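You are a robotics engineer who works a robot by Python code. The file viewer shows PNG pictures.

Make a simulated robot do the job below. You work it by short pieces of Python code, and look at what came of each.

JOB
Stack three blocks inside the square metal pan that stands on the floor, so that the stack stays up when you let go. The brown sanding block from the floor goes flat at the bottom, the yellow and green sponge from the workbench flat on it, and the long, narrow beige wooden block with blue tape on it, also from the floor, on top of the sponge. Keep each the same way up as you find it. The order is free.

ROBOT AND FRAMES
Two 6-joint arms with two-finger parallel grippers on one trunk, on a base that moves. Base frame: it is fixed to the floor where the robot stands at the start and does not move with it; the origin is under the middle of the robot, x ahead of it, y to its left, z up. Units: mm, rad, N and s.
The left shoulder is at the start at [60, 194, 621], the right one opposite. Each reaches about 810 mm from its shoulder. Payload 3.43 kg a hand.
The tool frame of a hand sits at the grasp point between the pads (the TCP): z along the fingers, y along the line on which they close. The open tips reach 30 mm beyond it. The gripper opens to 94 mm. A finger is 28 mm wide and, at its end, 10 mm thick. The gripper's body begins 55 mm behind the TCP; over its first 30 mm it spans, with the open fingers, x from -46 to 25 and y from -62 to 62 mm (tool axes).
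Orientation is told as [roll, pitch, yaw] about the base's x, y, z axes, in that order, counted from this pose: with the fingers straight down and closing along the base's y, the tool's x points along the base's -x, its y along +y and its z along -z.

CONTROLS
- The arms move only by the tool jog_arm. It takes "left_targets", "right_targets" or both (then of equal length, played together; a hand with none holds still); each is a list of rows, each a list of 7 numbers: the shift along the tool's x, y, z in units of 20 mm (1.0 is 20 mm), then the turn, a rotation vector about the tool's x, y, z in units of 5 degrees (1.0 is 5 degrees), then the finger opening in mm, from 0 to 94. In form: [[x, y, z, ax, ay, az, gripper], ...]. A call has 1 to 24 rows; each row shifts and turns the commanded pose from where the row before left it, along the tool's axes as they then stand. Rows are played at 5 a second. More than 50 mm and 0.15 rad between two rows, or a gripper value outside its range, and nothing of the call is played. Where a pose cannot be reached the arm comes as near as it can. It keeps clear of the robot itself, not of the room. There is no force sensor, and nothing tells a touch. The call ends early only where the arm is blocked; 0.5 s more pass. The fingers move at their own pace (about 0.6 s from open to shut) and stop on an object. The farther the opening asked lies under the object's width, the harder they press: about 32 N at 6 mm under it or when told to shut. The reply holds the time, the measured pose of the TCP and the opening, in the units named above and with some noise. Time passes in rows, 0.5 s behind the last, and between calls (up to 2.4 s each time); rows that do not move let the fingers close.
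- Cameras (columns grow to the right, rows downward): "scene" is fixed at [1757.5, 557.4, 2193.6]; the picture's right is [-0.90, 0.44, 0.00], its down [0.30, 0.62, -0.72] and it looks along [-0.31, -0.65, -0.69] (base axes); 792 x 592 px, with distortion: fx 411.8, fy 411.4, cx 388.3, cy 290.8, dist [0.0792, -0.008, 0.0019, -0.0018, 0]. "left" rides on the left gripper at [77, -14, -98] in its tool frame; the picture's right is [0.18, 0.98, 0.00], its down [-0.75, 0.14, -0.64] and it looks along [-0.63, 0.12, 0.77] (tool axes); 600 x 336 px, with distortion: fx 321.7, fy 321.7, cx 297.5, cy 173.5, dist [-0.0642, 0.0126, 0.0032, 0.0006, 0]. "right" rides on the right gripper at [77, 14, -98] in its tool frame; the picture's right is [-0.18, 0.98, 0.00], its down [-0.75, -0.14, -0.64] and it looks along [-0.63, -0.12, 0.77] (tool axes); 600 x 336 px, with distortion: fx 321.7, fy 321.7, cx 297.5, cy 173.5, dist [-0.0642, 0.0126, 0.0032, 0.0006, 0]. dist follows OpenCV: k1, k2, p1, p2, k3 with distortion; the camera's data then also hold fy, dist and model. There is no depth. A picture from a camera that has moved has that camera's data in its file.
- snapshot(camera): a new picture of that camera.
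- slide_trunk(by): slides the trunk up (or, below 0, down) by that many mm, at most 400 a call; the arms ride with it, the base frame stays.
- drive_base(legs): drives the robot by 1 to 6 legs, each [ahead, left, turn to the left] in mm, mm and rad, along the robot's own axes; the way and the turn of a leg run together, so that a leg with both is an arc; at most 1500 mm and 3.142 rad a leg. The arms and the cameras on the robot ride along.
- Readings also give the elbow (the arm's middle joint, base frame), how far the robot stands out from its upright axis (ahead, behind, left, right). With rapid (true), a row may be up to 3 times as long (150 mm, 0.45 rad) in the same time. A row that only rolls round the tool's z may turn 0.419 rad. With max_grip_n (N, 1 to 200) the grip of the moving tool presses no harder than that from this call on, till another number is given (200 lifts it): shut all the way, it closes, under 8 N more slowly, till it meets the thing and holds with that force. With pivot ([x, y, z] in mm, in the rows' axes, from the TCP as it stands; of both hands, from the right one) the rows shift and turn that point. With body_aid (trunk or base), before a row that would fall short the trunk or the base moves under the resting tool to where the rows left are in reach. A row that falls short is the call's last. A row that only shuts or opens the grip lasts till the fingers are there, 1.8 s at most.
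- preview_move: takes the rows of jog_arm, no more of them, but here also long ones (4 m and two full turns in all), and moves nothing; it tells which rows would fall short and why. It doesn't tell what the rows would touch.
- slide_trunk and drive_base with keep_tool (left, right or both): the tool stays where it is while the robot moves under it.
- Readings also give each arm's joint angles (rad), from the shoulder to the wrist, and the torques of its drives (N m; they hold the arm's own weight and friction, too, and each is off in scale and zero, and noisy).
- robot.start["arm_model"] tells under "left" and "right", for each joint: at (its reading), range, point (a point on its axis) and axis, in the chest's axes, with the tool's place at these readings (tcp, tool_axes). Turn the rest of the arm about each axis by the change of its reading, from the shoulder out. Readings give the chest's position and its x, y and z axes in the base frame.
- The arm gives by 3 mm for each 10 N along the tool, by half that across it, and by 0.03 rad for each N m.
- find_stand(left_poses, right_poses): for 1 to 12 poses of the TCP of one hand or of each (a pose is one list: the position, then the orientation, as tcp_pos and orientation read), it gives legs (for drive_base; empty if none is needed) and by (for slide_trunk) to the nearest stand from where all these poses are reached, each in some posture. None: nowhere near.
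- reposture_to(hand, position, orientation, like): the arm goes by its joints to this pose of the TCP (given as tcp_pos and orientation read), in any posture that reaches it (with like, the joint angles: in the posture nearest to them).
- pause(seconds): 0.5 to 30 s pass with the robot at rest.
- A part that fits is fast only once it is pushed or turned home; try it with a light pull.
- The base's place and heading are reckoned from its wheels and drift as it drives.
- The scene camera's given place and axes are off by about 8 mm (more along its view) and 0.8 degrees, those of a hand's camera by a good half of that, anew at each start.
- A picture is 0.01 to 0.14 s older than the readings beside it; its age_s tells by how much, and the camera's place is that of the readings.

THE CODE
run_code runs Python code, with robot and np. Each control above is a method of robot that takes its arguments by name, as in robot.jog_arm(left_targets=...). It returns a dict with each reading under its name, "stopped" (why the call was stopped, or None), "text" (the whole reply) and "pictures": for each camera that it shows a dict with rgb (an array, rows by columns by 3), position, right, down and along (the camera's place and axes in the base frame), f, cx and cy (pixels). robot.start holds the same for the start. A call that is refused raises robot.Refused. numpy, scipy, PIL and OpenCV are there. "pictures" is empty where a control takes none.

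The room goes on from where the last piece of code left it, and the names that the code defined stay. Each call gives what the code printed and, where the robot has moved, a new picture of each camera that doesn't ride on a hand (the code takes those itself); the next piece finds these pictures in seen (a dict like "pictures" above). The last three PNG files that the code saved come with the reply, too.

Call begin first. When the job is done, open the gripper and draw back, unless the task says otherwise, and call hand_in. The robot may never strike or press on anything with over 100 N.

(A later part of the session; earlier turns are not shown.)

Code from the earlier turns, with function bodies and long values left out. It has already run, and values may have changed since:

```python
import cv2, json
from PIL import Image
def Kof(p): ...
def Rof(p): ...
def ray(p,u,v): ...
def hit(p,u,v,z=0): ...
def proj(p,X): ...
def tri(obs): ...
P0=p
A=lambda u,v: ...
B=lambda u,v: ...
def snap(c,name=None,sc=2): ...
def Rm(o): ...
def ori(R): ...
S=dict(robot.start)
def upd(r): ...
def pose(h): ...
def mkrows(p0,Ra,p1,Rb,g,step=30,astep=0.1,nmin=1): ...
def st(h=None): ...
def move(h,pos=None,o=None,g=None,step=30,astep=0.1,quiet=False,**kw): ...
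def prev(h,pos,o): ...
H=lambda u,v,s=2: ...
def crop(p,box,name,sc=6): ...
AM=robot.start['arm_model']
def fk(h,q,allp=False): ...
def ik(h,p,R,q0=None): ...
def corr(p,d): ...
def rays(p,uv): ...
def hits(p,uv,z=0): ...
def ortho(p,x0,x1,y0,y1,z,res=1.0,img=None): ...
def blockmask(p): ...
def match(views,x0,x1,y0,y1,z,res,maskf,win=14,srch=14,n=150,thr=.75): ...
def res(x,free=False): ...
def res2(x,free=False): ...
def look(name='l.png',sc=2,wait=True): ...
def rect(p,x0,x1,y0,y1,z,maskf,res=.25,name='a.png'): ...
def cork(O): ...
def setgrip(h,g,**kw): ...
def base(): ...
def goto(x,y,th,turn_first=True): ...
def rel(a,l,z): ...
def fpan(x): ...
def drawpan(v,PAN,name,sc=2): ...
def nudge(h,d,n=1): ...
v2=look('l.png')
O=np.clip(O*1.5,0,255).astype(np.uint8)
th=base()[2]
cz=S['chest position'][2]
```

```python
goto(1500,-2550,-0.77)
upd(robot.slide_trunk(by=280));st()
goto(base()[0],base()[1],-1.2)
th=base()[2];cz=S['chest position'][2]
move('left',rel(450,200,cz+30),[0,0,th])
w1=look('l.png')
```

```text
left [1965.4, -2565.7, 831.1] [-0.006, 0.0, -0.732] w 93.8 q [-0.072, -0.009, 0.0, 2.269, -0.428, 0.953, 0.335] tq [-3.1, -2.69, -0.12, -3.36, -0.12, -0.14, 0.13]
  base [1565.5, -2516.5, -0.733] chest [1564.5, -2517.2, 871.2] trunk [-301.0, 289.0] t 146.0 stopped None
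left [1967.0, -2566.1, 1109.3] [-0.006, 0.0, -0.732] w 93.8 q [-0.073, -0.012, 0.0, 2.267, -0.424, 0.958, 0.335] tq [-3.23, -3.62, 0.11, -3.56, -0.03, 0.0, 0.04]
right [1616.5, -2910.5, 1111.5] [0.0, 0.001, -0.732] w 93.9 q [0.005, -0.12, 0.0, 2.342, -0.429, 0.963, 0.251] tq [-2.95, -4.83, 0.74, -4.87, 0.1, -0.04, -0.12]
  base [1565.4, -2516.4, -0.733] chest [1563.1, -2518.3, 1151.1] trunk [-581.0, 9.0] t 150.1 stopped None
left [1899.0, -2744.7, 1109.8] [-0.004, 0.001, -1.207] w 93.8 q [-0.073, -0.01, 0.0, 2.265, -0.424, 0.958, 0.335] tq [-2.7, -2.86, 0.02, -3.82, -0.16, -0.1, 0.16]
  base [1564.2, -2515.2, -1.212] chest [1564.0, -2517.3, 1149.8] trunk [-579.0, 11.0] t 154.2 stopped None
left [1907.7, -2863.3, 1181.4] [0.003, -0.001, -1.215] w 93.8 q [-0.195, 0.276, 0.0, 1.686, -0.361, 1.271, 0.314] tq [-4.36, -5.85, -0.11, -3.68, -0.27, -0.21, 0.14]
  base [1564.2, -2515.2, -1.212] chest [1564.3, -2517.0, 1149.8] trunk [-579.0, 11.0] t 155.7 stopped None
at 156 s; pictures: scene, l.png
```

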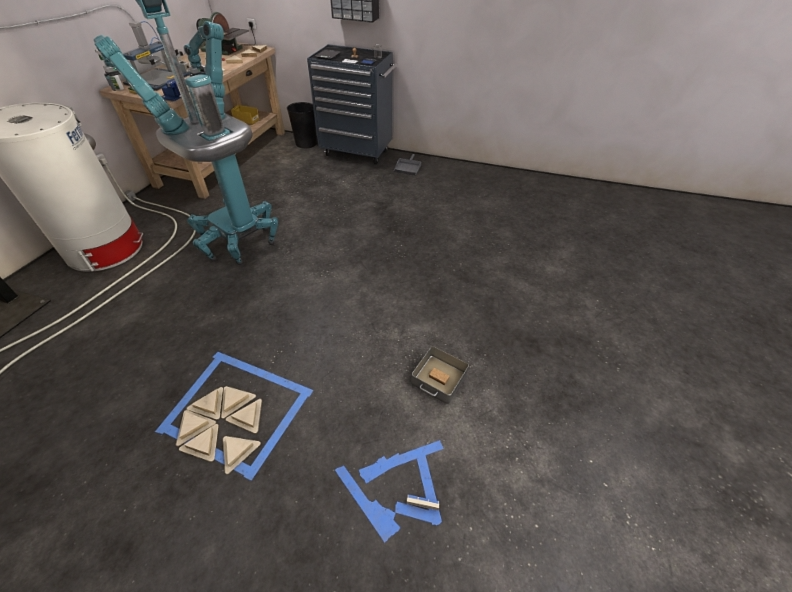

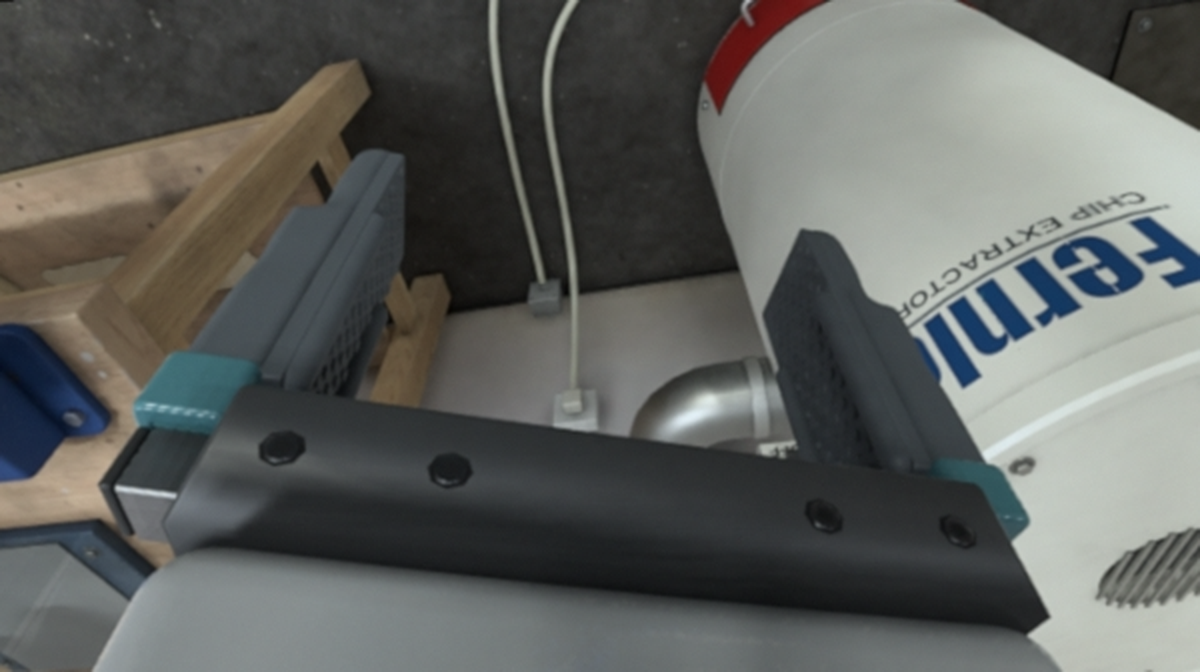

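```python
move('left',rel(450,200,cz+60),[0,-0.5,th-0.35])
w2=look('l.png')
move('left',rel(450,50,cz+30),[0,0.35,th-0.3])
w3=look('r.png')
move('left',rel(450,-20,cz+60),[0,-0.5,th-0.1])
w4=look('a.png')
```

```text
left [1910.2, -2869.7, 1209.2] [-0.004, -0.494, -1.552] w 93.8 q [-0.152, -0.01, 0.0, 1.993, -0.321, 0.74, -0.086] tq [-3.6, -3.64, -0.3, -4.77, -0.15, -0.53, 0.2]
  base [1564.2, -2515.2, -1.212] chest [1564.8, -2517.0, 1149.6] trunk [-579.0, 11.0] t 158.3 stopped None
left [1769.2, -2918.9, 1181.1] [0.001, 0.345, -1.519] w 93.8 q [-0.475, 0.707, 0.0, 1.227, -0.232, 1.716, 0.25] tq [-5.14, -8.66, 0.31, -3.43, -0.1, 0.2, 0.05]
  base [1564.2, -2515.2, -1.212] chest [1564.7, -2516.7, 1149.6] trunk [-579.0, 11.0] t 161.0 stopped None
left [1702.2, -2943.8, 1210.1] [-0.003, -0.494, -1.31] w 93.8 q [-0.761, 0.368, 0.0, 1.798, -0.7, 0.913, 0.991] tq [-4.98, -4.92, 0.3, -4.13, -0.49, -0.52, 0.08]
  base [1564.2, -2515.2, -1.212] chest [1565.3, -2517.5, 1149.6] trunk [-579.0, 11.0] t 163.9 stopped None
at 164 s; pictures: scene, l.png, r.png, a.png
```

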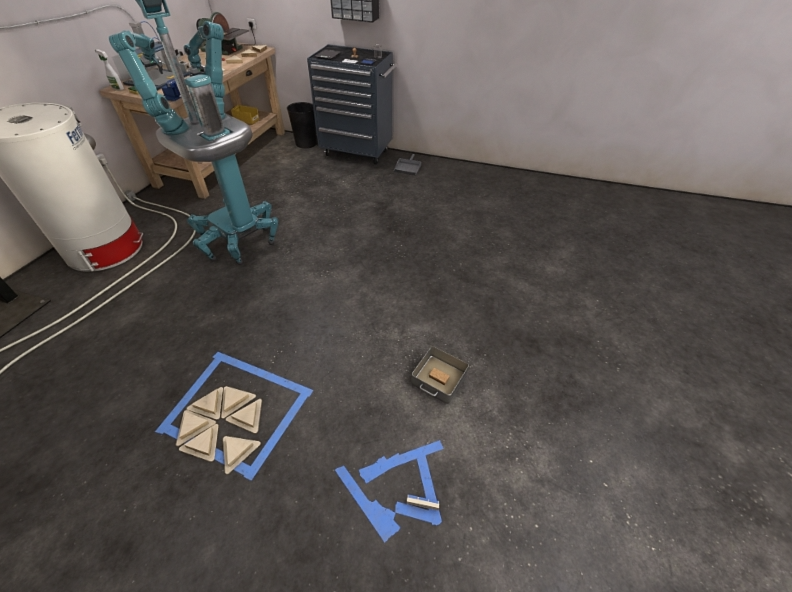

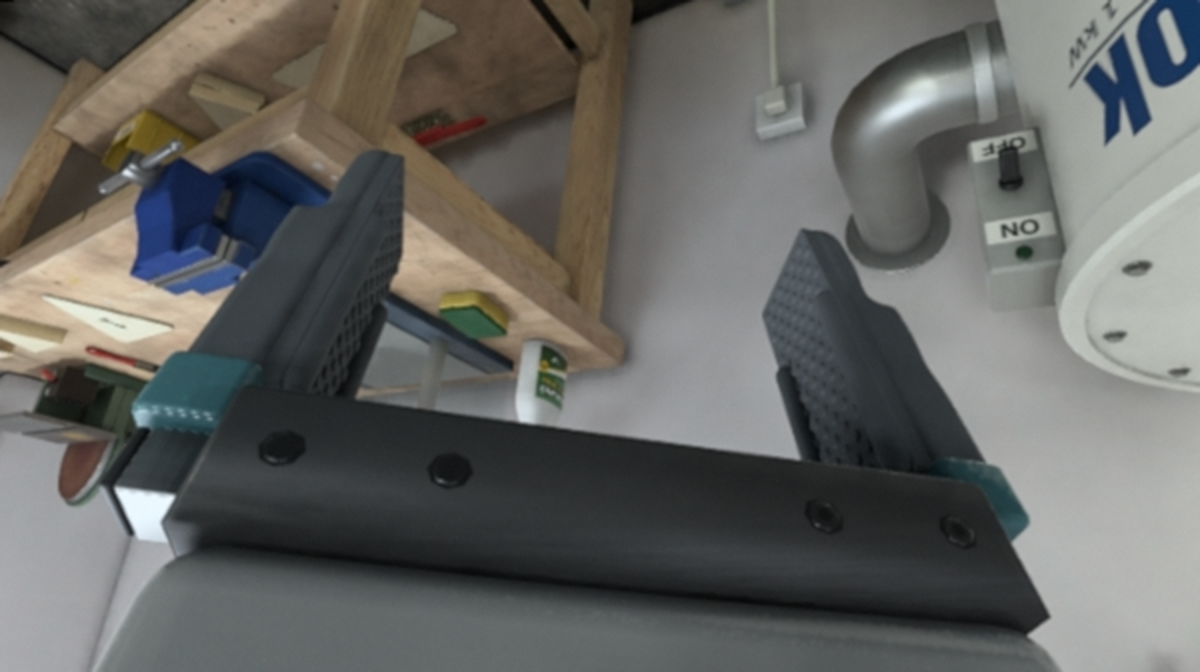

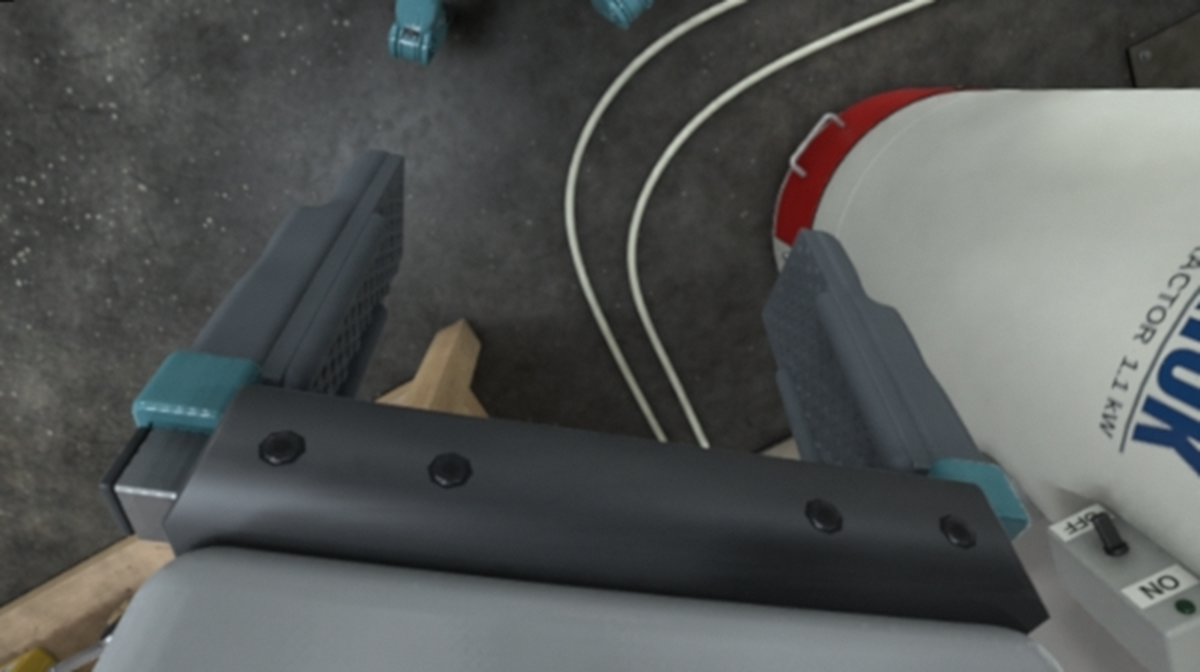

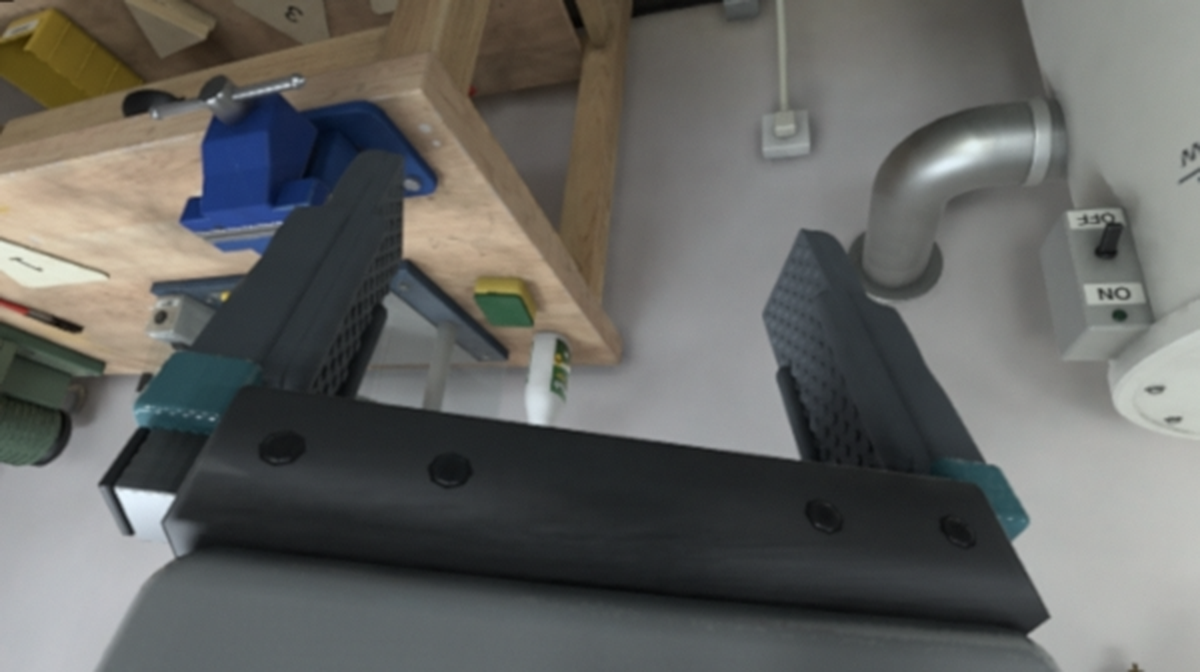

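```python
def T(name,*o):
    X,e=tri([(v,*H(*q)) for v,q in o]);print(name,X.round(0),[list(k) for k in e]);return X
C0=T('corner top',(w2,(296,131)),(w4,(421,88)),(w1,(78,312)))
C1=T('far corner',(w2,(619,366)),(w4,(616,364)))
SP=T('sponge',(w2,(473,322)),(w4,(505,310)))
T('press far',(w2,(515,368)),(w4,(508,358)))
T('press near',(w1,(100,521)),(w4,(408,260)))
T('vise top',(w2,(133,274)),(w4,(181,222)))
T('switch',(w2,(1024,252)),(w4,(1119,315)),(w3,(1185,606)))
T('switch box',(w2,(968,142)),(w4,(1066,211)),(w3,(1050,530)))
T('socket',(w2,(775,102)),(w4,(784,124)),(w1,(571,402)))
T('leg',(w1,(357,60)),(w3,(463,319)))
print(hit(w1,*H(357,60)),hit(w3,*H(463,319)))
print('drum base',[hit(w3,*H(*q)).round() for q in [(775,225),(820,125),(900,90)]])
ims=[ortho(v,1200,3000,-4000,-2200,0,3.0) for v in (w1,w3)]
O=np.clip(np.hstack(ims)*1.4,0,255).astype(np.uint8)
for k in(0,600):
  for x in range(1200,3000,200):
    r_=int((3000-x)/3);cv2.line(O,(0,r_),(O.shape[1],r_),(255,255,0),1);cv2.putText(O,'x%d'%x,(2,r_-2),0,.4,(255,255,0))
  for y in range(-4000,-2200,200):
    c_=int((-2200-y)/3)+k;cv2.line(O,(c_,0),(c_,O.shape[0]),(255,255,0),1);cv2.putText(O,'%d'%y,(c_-45,12),0,.4,(255,255,0))
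Image.fromarray(O).resize((1800,900)).save('a.png')
print(S['stands out'])
```

```text
corner top [ 1661. -3285.   877.] [[np.float64(-0.6), np.float64(-0.2)], [np.float64(0.1), np.float64(-0.6)], [np.float64(0.3), np.float64(1.0)]]
far corner [ 2092. -3783.   878.] [[np.float64(0.0), np.float64(-0.1)], [np.float64(-0.0), np.float64(0.1)]]
sponge [ 1842. -3611.   910.] [[np.float64(0.0), np.float64(-0.0)], [np.float64(-0.0), np.float64(0.1)]]
press far [ 1915. -3843.   890.] [[np.float64(-0.0), np.float64(0.1)], [np.float64(0.0), np.float64(-0.1)]]
press near [ 1702. -3597.   883.] [[np.float64(-0.0), np.float64(0.0)], [np.float64(0.0), np.float64(-0.0)]]
vise top [ 1497. -3407.  1000.] [[np.float64(0.0), np.float64(0.0)], [np.float64(0.0), np.float64(-0.0)]]
switch [ 2262. -3097.   995.] [[np.float64(-0.0), np.float64(-0.1)], [np.float64(0.3), np.float64(0.0)], [np.float64(-0.3), np.float64(0.2)]]
switch box [ 2245. -3114.   884.] [[np.float64(0.5), np.float64(0.7)], [np.float64(-0.2), np.float64(0.5)], [np.float64(-0.9), np.float64(-1.1)]]
socket [ 2283. -3557.   431.] [[np.float64(-0.4), np.float64(-0.5)], [np.float64(-0.1), np.float64(0.2)], [np.float64(0.4), np.float64(0.3)]]
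leg [ 1658. -3363.   -42.] [[np.float64(0.1), np.float64(0.3)], [np.float64(-0.1), np.float64(-0.2)]]
[ 1663.969 -3343.952     0.   ] [ 1661.447 -3348.424     0.   ]
drum base [array([ 2257., -3007.,     0.]), array([ 2282., -2794.,     0.]), array([ 2420., -2689.,     0.])]
[479.0, 303.0, 355.0, 367.0]
at 164 s; pictures: a.png
```

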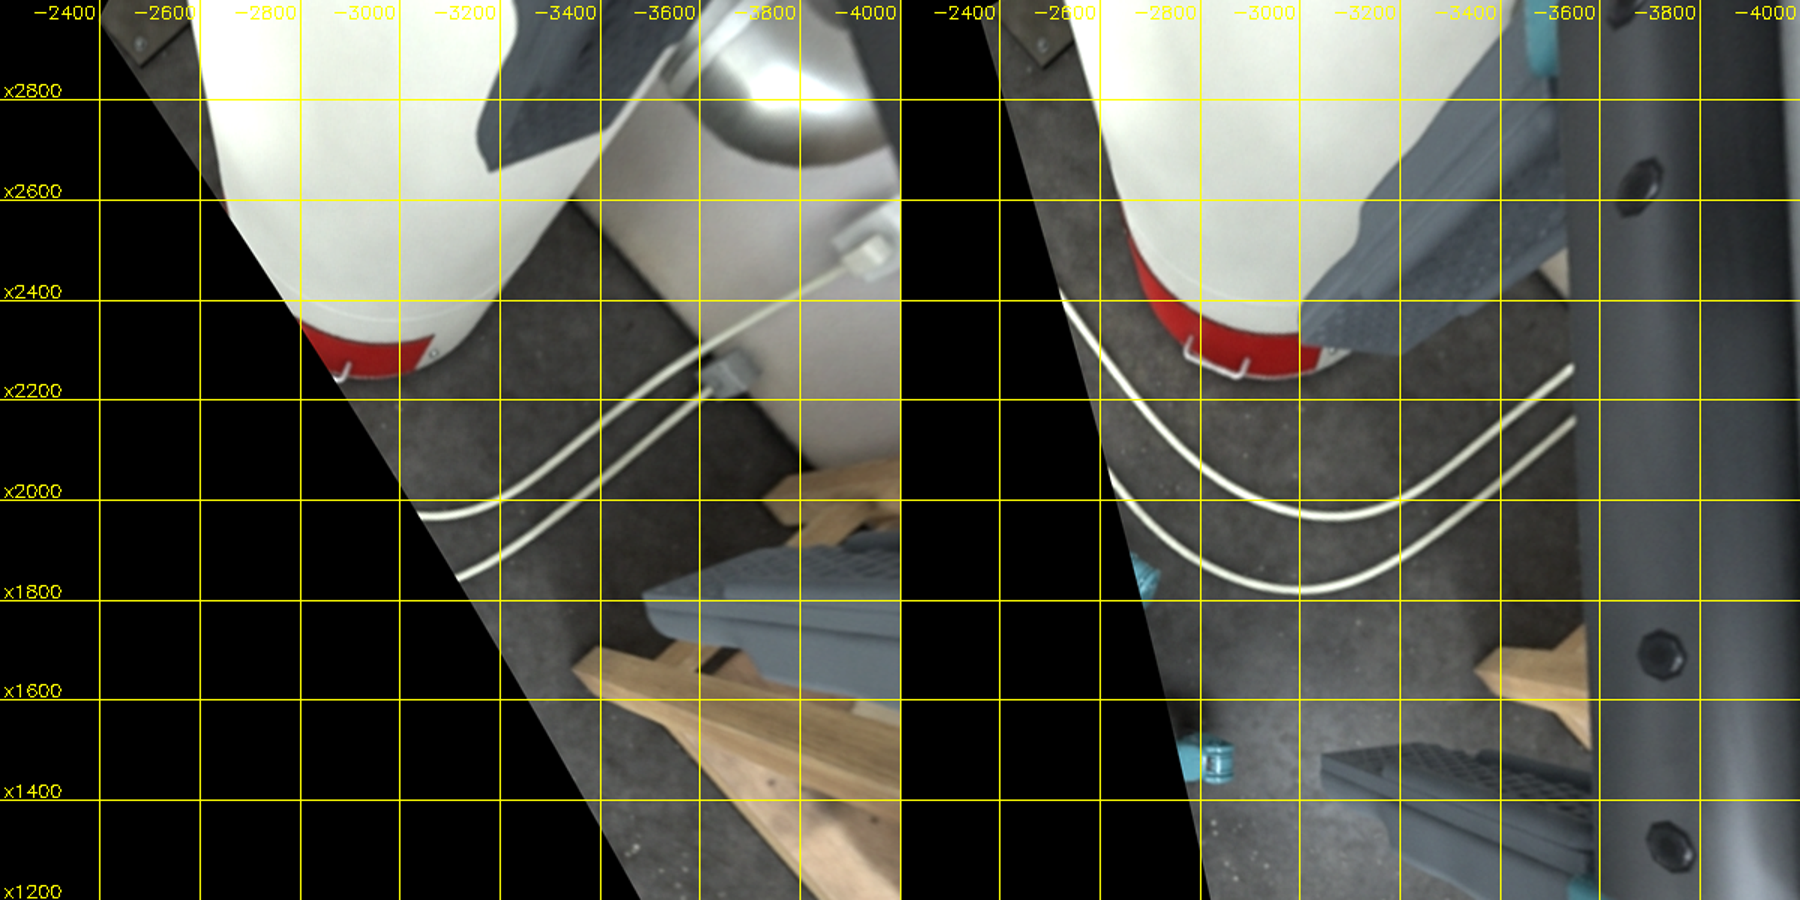

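```python
move('left',rel(480,50,cz-30),[0,0.65,th-0.1])
w5=look('l.png')
move('left',rel(480,0,cz-30),[0,0.15,th-0.75])
w6=look('r.png')
def gridimg(vs,x0,x1,y0,y1,z,res,step,name,gain=1.4):
    ims=[]
    for v in vs:
        O=np.clip(ortho(v,x0,x1,y0,y1,z,res)*gain,0,255).astype(np.uint8)
        for x in range(x0,x1,step):
            r_=int((x1-x)/res);cv2.line(O,(0,r_),(O.shape[1],r_),(255,255,0),1);cv2.putText(O,'x%d'%x,(2,r_-2),0,.4,(255,255,0))
        for y in range(y0,y1,step):
            c_=int((y1-y)/res);cv2.line(O,(c_,0),(c_,O.shape[0]),(255,255,0),1);cv2.putText(O,'%d'%y,(c_-45,12),0,.4,(255,255,0))
        ims.append(O)
    Image.fromarray(np.hstack(ims)).save(name)
gridimg([w5,w6],1000,2200,-3600,-2200,0,1.6,200,'a.png')
crop(seen['scene'],(130,0,330,280),'b.png',4)
```

```text
left [1780.3, -2945.5, 1119.7] [-0.008, 0.646, -1.315] w 93.8 q [-0.34, 1.061, 0.0, 0.82, -0.12, 2.004, 0.346] tq [-7.48, -10.62, 0.14, -3.48, -0.04, 0.44, 0.18]
  base [1564.2, -2515.2, -1.212] chest [1563.8, -2515.7, 1149.3] trunk [-579.0, 11.0] t 167.5 stopped None
left [1733.6, -2965.1, 1119.3] [0.002, 0.159, -1.957] w 93.8 q [-0.534, 0.801, 0.0, 1.292, -0.332, 1.408, -0.082] tq [-5.93, -8.83, 0.35, -3.84, -0.14, 0.06, 0.19]
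  base [1564.2, -2515.2, -1.212] chest [1564.1, -2516.1, 1149.3] trunk [-579.0, 11.0] t 170.4 stopped None
at 171 s; pictures: scene, r.png, a.png, b.png
```

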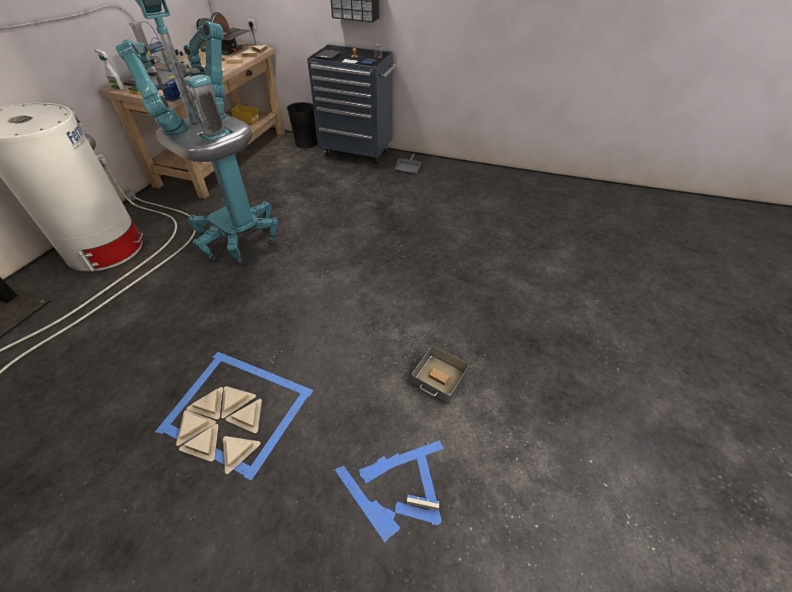

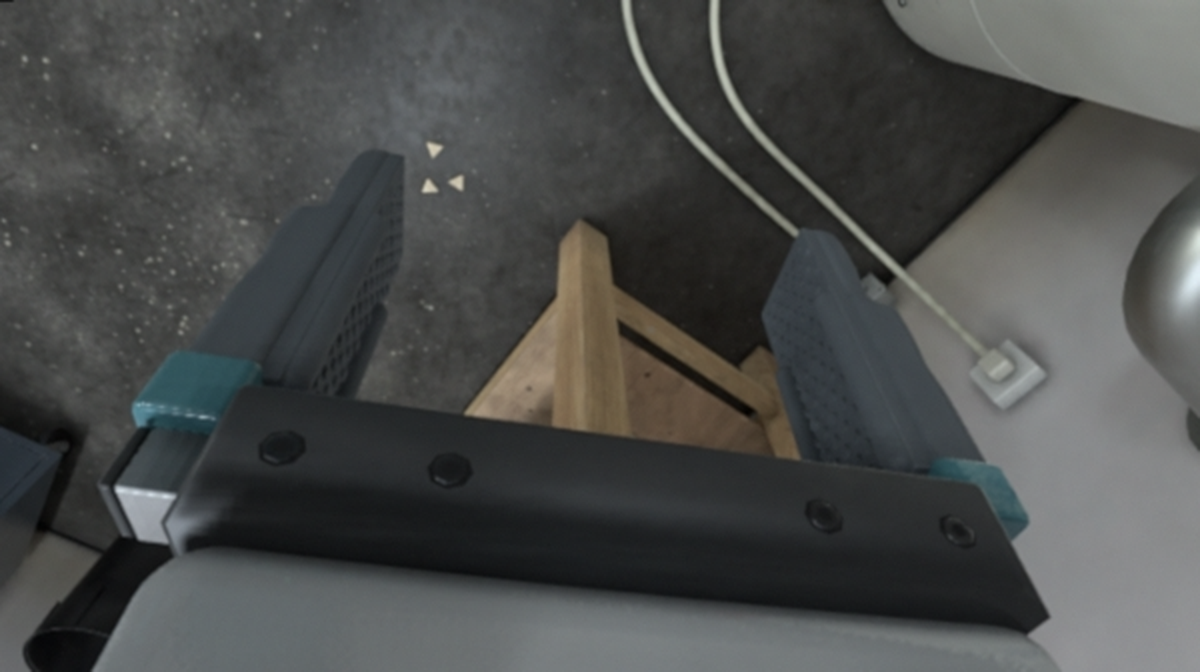

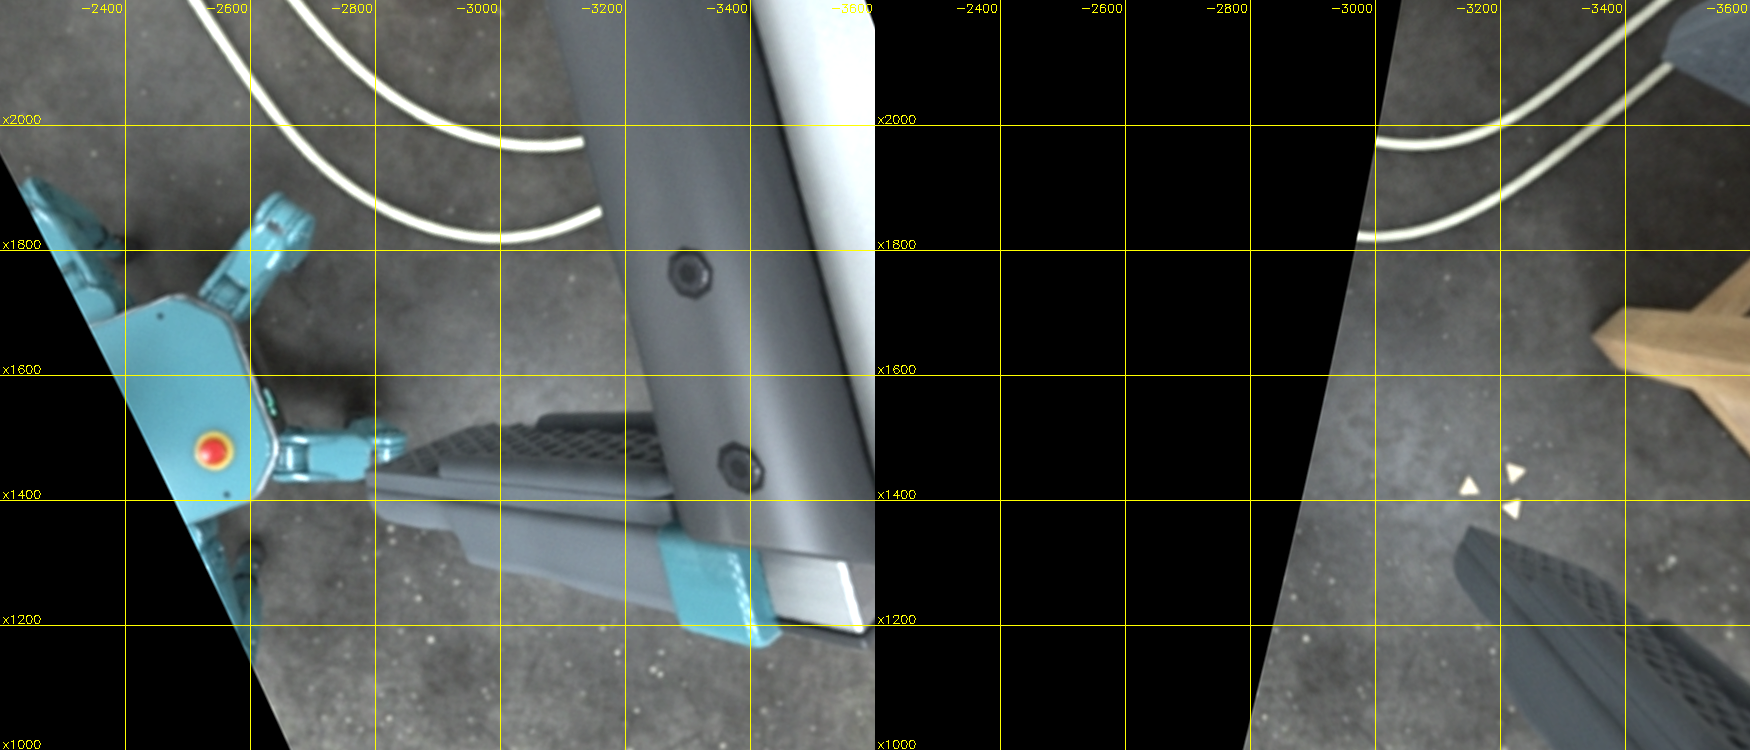

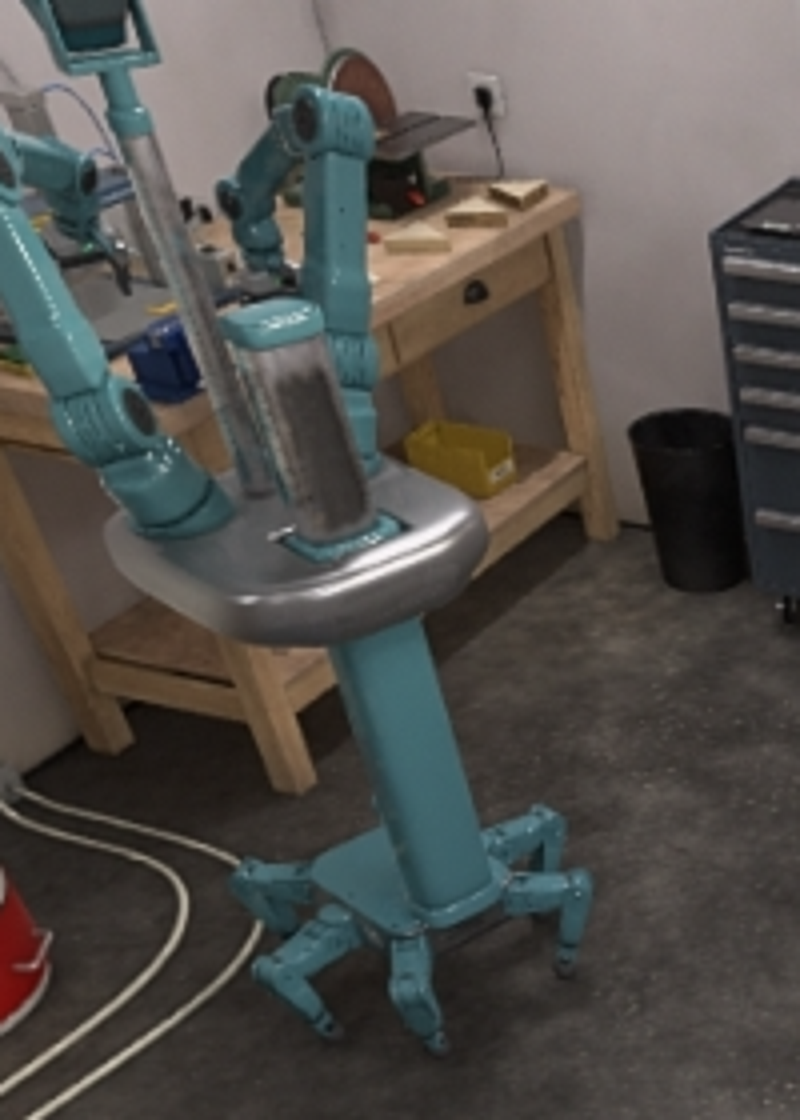

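```python
from scipy.interpolate import CubicSpline
cab=np.array([(2200,-2505),(2060,-2600),(1955,-2700),(1875,-2800),(1833,-2900),(1820,-3000),(1838,-3100),(1885,-3200),(1955,-3300),(2035,-3400),(2100,-3480)],float)
cab=CubicSpline(np.arange(len(cab)),cab)(np.linspace(0,len(cab)-1,80))
bits=np.array([(1422,-3150),(1445,-3225),(1388,-3218)],float)
U=np.array([.654,-.756]);W=np.array([.756,.654])
leg=np.array([(1662,-3346),(1708,-3398),(1610,-3392)],float)
def benchdist(P):
    d=P-C0[:2];u=d@U;w=d@W;return np.hypot(np.maximum(-u,0),np.maximum(w,0))
fa=np.radians([35,-35,90,-90,145,-145])
shell=np.array([(x,y) for x in np.linspace(-260,150,6) for y in(-280,280)]+[(x,y) for x in(-303,200) for y in np.linspace(-230,230,6)])
def evalst(x,y,t,side):
    c=np.array([x,y]);dirs=np.c_[np.cos(fa+t),np.sin(fa+t)];F=c+275*dirs;K=c+305*dirs
    R=np.array([[np.cos(t),-np.sin(t)],[np.sin(t),np.cos(t)]])
    sh=c+R@[60,194*side];reach=np.linalg.norm(SP[:2]-sh)
    dc=np.min([np.linalg.norm(cab-f,axis=1).min()*(1 if f[0]<np.interp(-f[1],-cab[:,1],cab[:,0]) else -1) for f in F])-33
    db=np.linalg.norm(F[:,None]-bits,axis=2).min()-42
    dl=np.linalg.norm(K[:,None]-leg,axis=2).min()-50
    ds=benchdist(c+shell@R.T).min()
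    a=R.T@(SP[:2]-sh)
    return reach,dc,db,dl,ds,np.arctan2(a[1],a[0])
for side in(1,-1):
  for rmax in (560,585,620):
    best=[]
    for t in np.arange(-3.6,1.0,0.1):
        bb=None
        for x in range(1300,1700,15):
            for y in range(-3300,-2800,15):
                sh=np.array([x+60*np.cos(t)-194*side*np.sin(t),y+60*np.sin(t)+194*side*np.cos(t)])
                rr=np.linalg.norm(sh-SP[:2])
                if rr>rmax or rr<rmax-25: continue
                e=evalst(x,y,t,side);s=min(e[1],e[2],e[3]-20,e[4]-20)
                if abs(e[5])<1.9 and(bb is None or s>bb[0]):bb=(s,x,y,t,*e)
        if bb: best.append(bb)
    best.sort(reverse=True);print(side,rmax);print(np.array(best[:4]))
```

```text
1 560
[[   62.63   1315.    -3060.       -2.1     559.629   224.142    68.525   106.33     82.63      1.299]
 [   62.601  1345.    -3045.       -2.3     554.764   174.496    63.118    82.601    90.857     1.514]
 [   61.072  1345.    -3045.       -2.2     551.227   183.251    70.706    90.433    81.072     1.378]
 [   57.508  1300.    -3075.       -2.      559.742   252.668    68.912   117.11     77.508     1.201]]
1 585
[[   71.027  1315.    -3045.       -2.1     570.493   225.614    71.027   119.188    93.97      1.281]
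 [   68.848  1300.    -3060.       -2.      570.589   254.19     74.59    130.203    88.848     1.183]
 [   66.862  1330.    -3045.       -2.2     561.545   198.227    66.862    98.521    90.882     1.397]
 [   64.791  1300.    -3060.       -1.9     573.74    247.367    64.791   151.251    88.423     1.047]]
1 620
[[   78.036  1435.    -2955.       -1.7     613.6      79.277    78.302    98.036   104.397     0.5  ]
 [   75.932  1420.    -3090.       -1.      618.615   138.425   102.345    95.932   100.152    -0.197]
 [   72.192  1420.    -2970.       -1.6     619.931    92.358    86.587    92.192   109.364     0.409]
 [   70.383  1450.    -3060.       -1.1     616.555    95.784    70.383   103.743   102.521    -0.155]]
-1 560
[[   59.53   1465.    -2955.        0.3     554.713    62.762    59.53     96.099    95.236    -1.379]
 [   57.776  1300.    -3090.        0.5     548.901   227.941    65.146   117.336    77.776    -1.265]
 [   57.44   1390.    -3015.        0.6     553.902   122.648    59.702    77.44     95.439    -1.614]
 [   55.996  1435.    -2985.        0.4     546.026    85.883    55.996    84.631    87.017    -1.441]]
-1 585
[[   68.283  1300.    -3060.        0.2     580.376   260.806    74.403   133.692    88.283    -0.899]
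 [   62.934  1300.    -3060.        0.3     574.271   244.624    62.934   155.584    89.191    -1.032]
 [   62.802  1360.    -3030.        0.8     574.416   157.129    68.114    82.802    87.803    -1.82 ]
 [   62.6    1375.    -3015.        0.7     569.637   138.059    62.6      83.201   111.023    -1.725]]
-1 620
[[   73.041  1435.    -2910.        0.4     611.919    84.071    73.041   139.108   153.103    -1.503]
 [   67.506  1345.    -3030.       -0.1     595.487   210.731    67.506    95.123    95.753    -0.597]
 [   67.403  1450.    -2895.        0.3     614.867    75.403    67.403   150.825   155.58     -1.403]
 [   66.979  1405.    -2925.        0.5     617.87    110.251    66.979   139.165   159.03     -1.58 ]]
at 171 s; pictures: none, as the robot has not moved
```

```python
move('left',rel(340,200,cz+10),[0,0,th])
goto(1445,-2600,-1.6)
goto(1440,-2860,-1.6)
th=base()[2]
move('left',rel(440,60,cz+10),[0,0.55,th])
w5=look('l.png')
gridimg([w5],1000,2200,-3600,-2600,0,1.2,100,'a.png')
```

```text
left [1870.6, -2763.6, 1159.3] [-0.005, -0.008, -1.212] w 93.8 q [-0.236, -0.026, 0.0, 2.143, -0.374, 1.127, 0.41] tq [-3.65, -1.99, 0.15, -4.17, -0.2, -0.04, 0.19]
  base [1564.2, -2515.3, -1.212] chest [1564.6, -2517.5, 1150.4] trunk [-579.0, 11.0] t 173.1 stopped None
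left [1629.2, -2946.8, 1160.3] [-0.004, 0.0, -1.615] w 93.8 q [-0.236, -0.021, 0.0, 2.136, -0.37, 1.136, 0.405] tq [-3.6, -2.61, -0.32, -3.86, -0.17, -0.14, 0.17]
  base [1444.5, -2602.2, -1.611] chest [1441.5, -2600.4, 1150.0] trunk [-579.0, 11.0] t 178.6 stopped None
left [1631.6, -3200.9, 1158.1] [-0.005, -0.002, -1.599] w 93.8 q [-0.236, -0.021, 0.0, 2.136, -0.372, 1.138, 0.407] tq [-2.73, -2.84, 0.24, -4.05, -0.15, -0.16, 0.09]
  base [1439.4, -2855.2, -1.592] chest [1440.0, -2857.2, 1150.0] trunk [-579.0, 11.0] t 183.5 stopped None
left [1488.8, -3294.8, 1160.7] [0.007, 0.552, -1.587] w 93.8 q [-0.375, 0.768, 0.0, 1.204, -0.084, 1.81, 0.487] tq [-5.76, -8.56, 0.37, -3.45, 0.15, 0.3, 0.08]
  base [1439.4, -2855.3, -1.592] chest [1439.6, -2857.6, 1150.9] trunk [-579.0, 11.0] t 185.2 stopped None
at 186 s; pictures: scene, l.png, a.png
```

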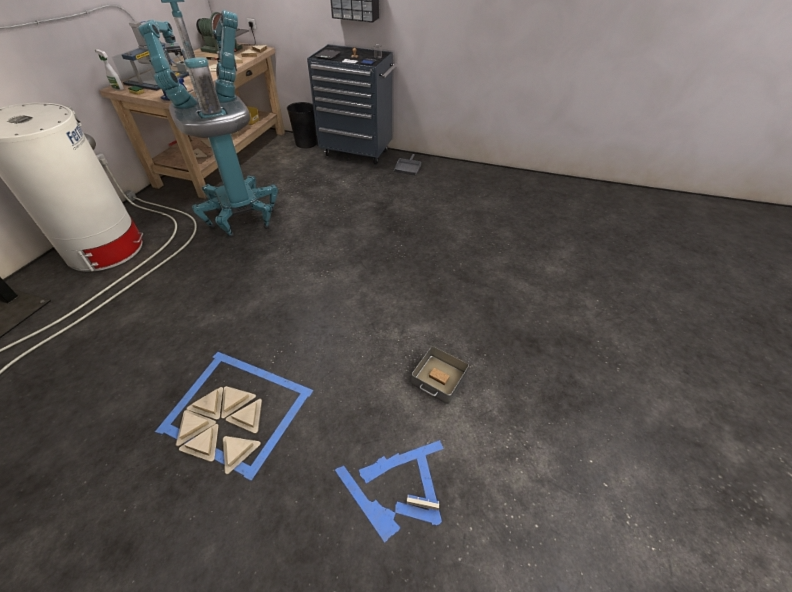

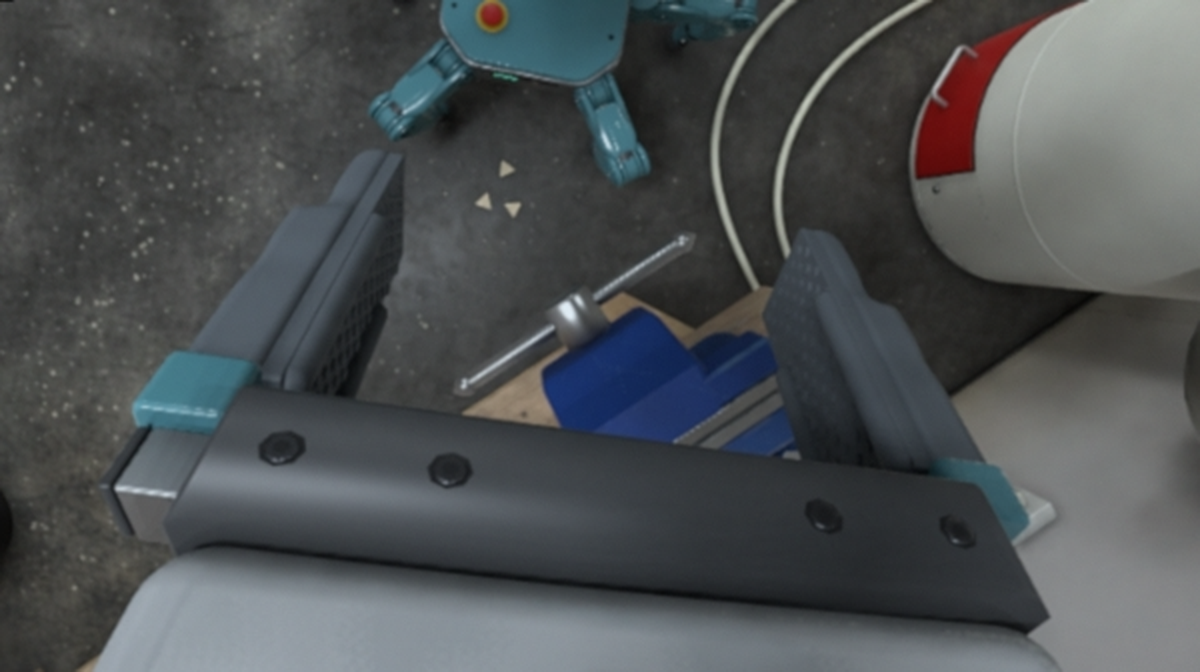

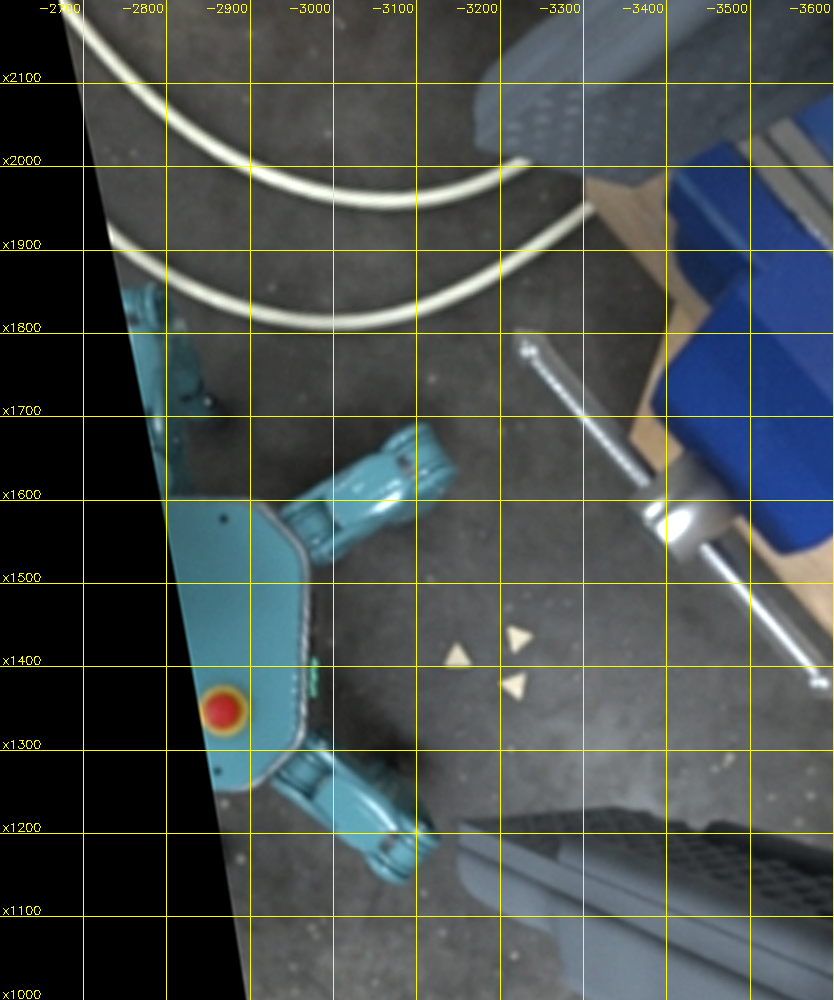

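```python
T('handle a',(w4,(303,80)),(w5,(694,240)),(w2,(182,145)))
T('handle b',(w4,(150,112)),(w5,(456,390)),(w2,(99,190)))
move('left',rel(440,120,cz+10),[0,1.0,th-0.0])
w7=look('l.png')
move('left',rel(440,250,cz+30),[0,1.0,th-0.0])
w8=look('r.png')
```

```text
handle a [ 1573. -3270.   922.] [[np.float64(-1.7), np.float64(-0.7)], [np.float64(3.5), np.float64(2.5)], [np.float64(-1.3), np.float64(-1.3)]]
handle b [ 1448. -3376.   923.] [[np.float64(-3.0), np.float64(-0.5)], [np.float64(4.3), np.float64(2.5)], [np.float64(-0.7), np.float64(-1.1)]]
left [1515.1, -3297.6, 1160.9] [0.003, 0.737, -1.587] w 93.8 q [-0.293, 0.855, 0.0, 1.08, -0.052, 2.005, 0.433] tq [-6.0, -9.3, 0.0, -3.42, 0.09, 0.48, 0.14]
  base [1439.4, -2855.4, -1.592] chest [1439.3, -2857.9, 1150.9] trunk [-579.0, 11.0] t 186.8 stopped None
left [1524.3, -3297.1, 1160.6] [-0.001, 0.75, -1.591] w 93.8 q [-0.276, 0.843, 0.0, 1.098, -0.058, 2.009, 0.417] tq [-6.28, -8.9, 0.15, -3.67, 0.07, 0.64, 0.13]
  base [1439.4, -2855.4, -1.592] chest [1439.2, -2858.0, 1150.1] trunk [-579.0, 11.0] t 188.0 stopped None
at 189 s; pictures: scene, l.png, r.png
```

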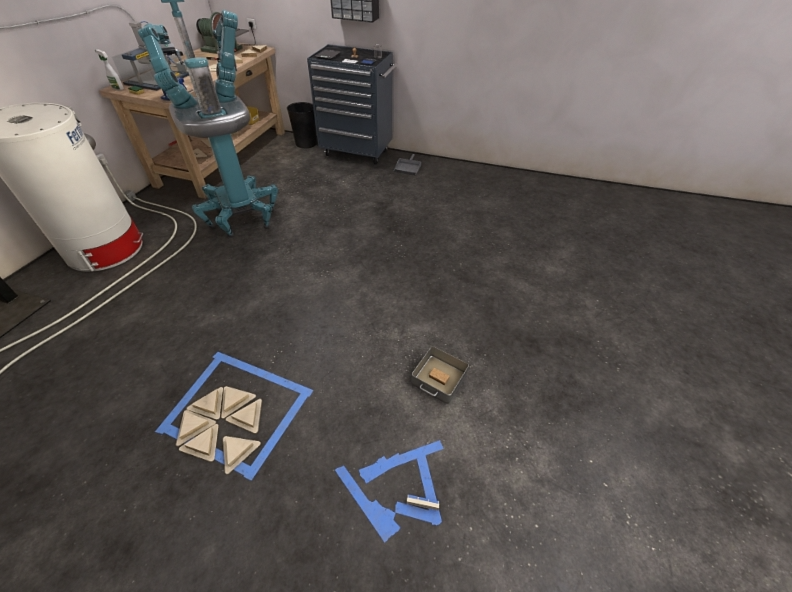

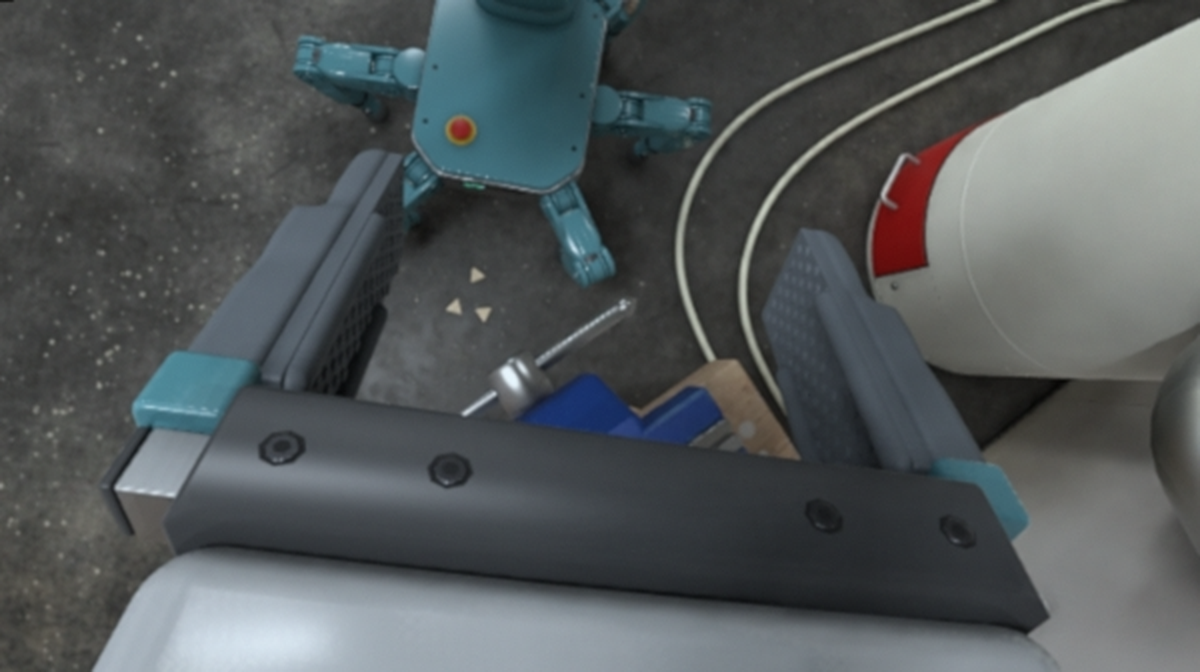

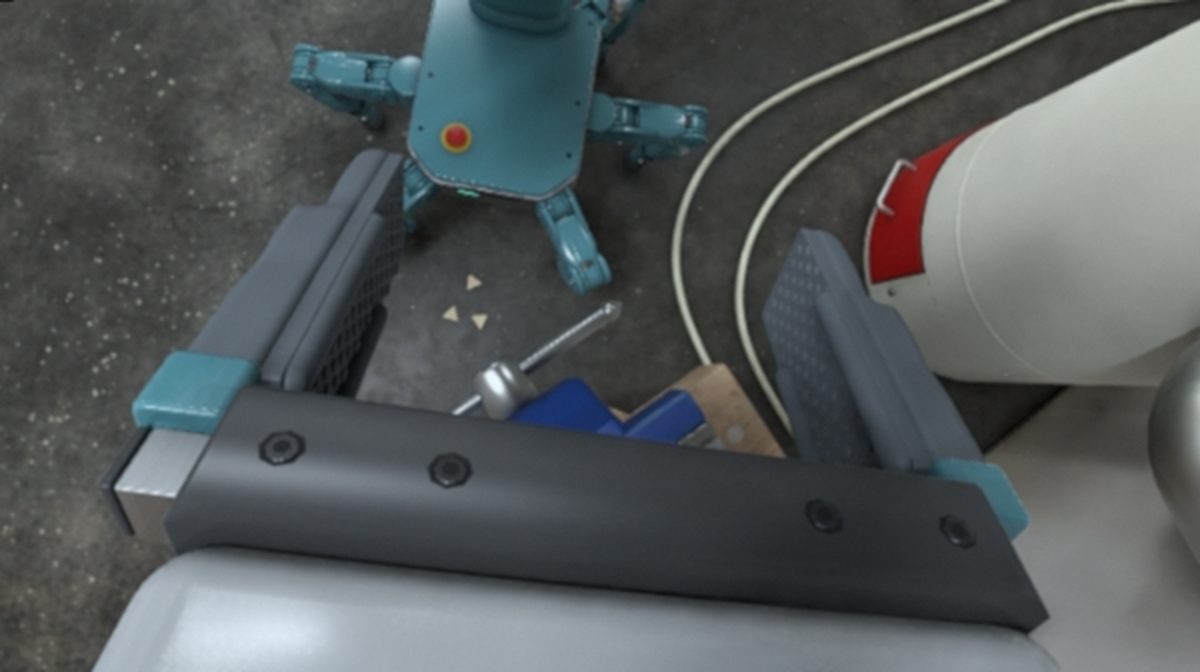

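```python
move('left',rel(360,120,cz+10),[0,0.0,th])
move('left',rel(330,120,cz+0),[0,0.3,th-1.8])
w7=look('l.png')
print(S['text'])
```

```text
left [1552.2, -3216.8, 1160.3] [-0.006, -0.002, -1.594] w 93.8 q [-0.445, 0.134, 0.0, 2.049, -0.346, 1.134, 0.62] tq [-3.4, -2.82, -0.21, -4.25, -0.09, -0.05, 0.09]
  base [1439.4, -2855.4, -1.592] chest [1438.5, -2855.9, 1149.9] trunk [-579.0, 11.0] t 190.6 stopped None
left [1552.4, -3188.5, 1147.3] [-0.002, 0.306, 2.892] w 93.8 q [-0.648, 0.18, 0.0, 2.161, -0.585, 1.234, -0.843] tq [-3.45, -3.24, -0.09, -3.99, -0.36, 0.07, 0.14]
  base [1439.4, -2855.4, -1.592] chest [1438.6, -2856.1, 1149.9] trunk [-579.0, 11.0] t 194.8 stopped None
time_s: 195.3
left_tcp_pos: [1552.3, -3188.7, 1147.4]
left_orientation: [-0.002, 0.306, 2.894]
left_gripper_width: 93.8
left_joint angles: [-0.648, 0.18, 0.0, 2.161, -0.585, 1.234, -0.841]
left_joint torques: [-3.43, -2.89, 0.29, -3.72, -0.42, 0.07, 0.13]
left_elbow: [1683.4, -2996.0, 1456.9]
right_tcp_pos: [1175.0, -3153.0, 1112.5]
right_orientation: [-0.001, 0.0, -1.592]
right_gripper_width: 93.9
right_joint angles: [0.007, -0.12, 0.0, 2.34, -0.429, 0.965, 0.248]
right_joint torques: [-2.97, -4.52, 0.61, -4.93, 0.07, -0.16, -0.1]
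right_elbow: [1132.7, -2906.8, 1450.5]
trunk travel left (down, up): [-579.0, 11.0]
robot x, y, heading: [1439.4, -2855.4, -1.592]
stands out: [391.0, 311.0, 356.0, 368.0]
chest position: [1438.6, -2856.2, 1149.9]
chest axes: [[-0.0231, -0.9997, 0.0003], [0.9997, -0.0231, -0.0001], [0.0001, 0.0003, 1.0]]
at 195 s; pictures: scene, l.png
```

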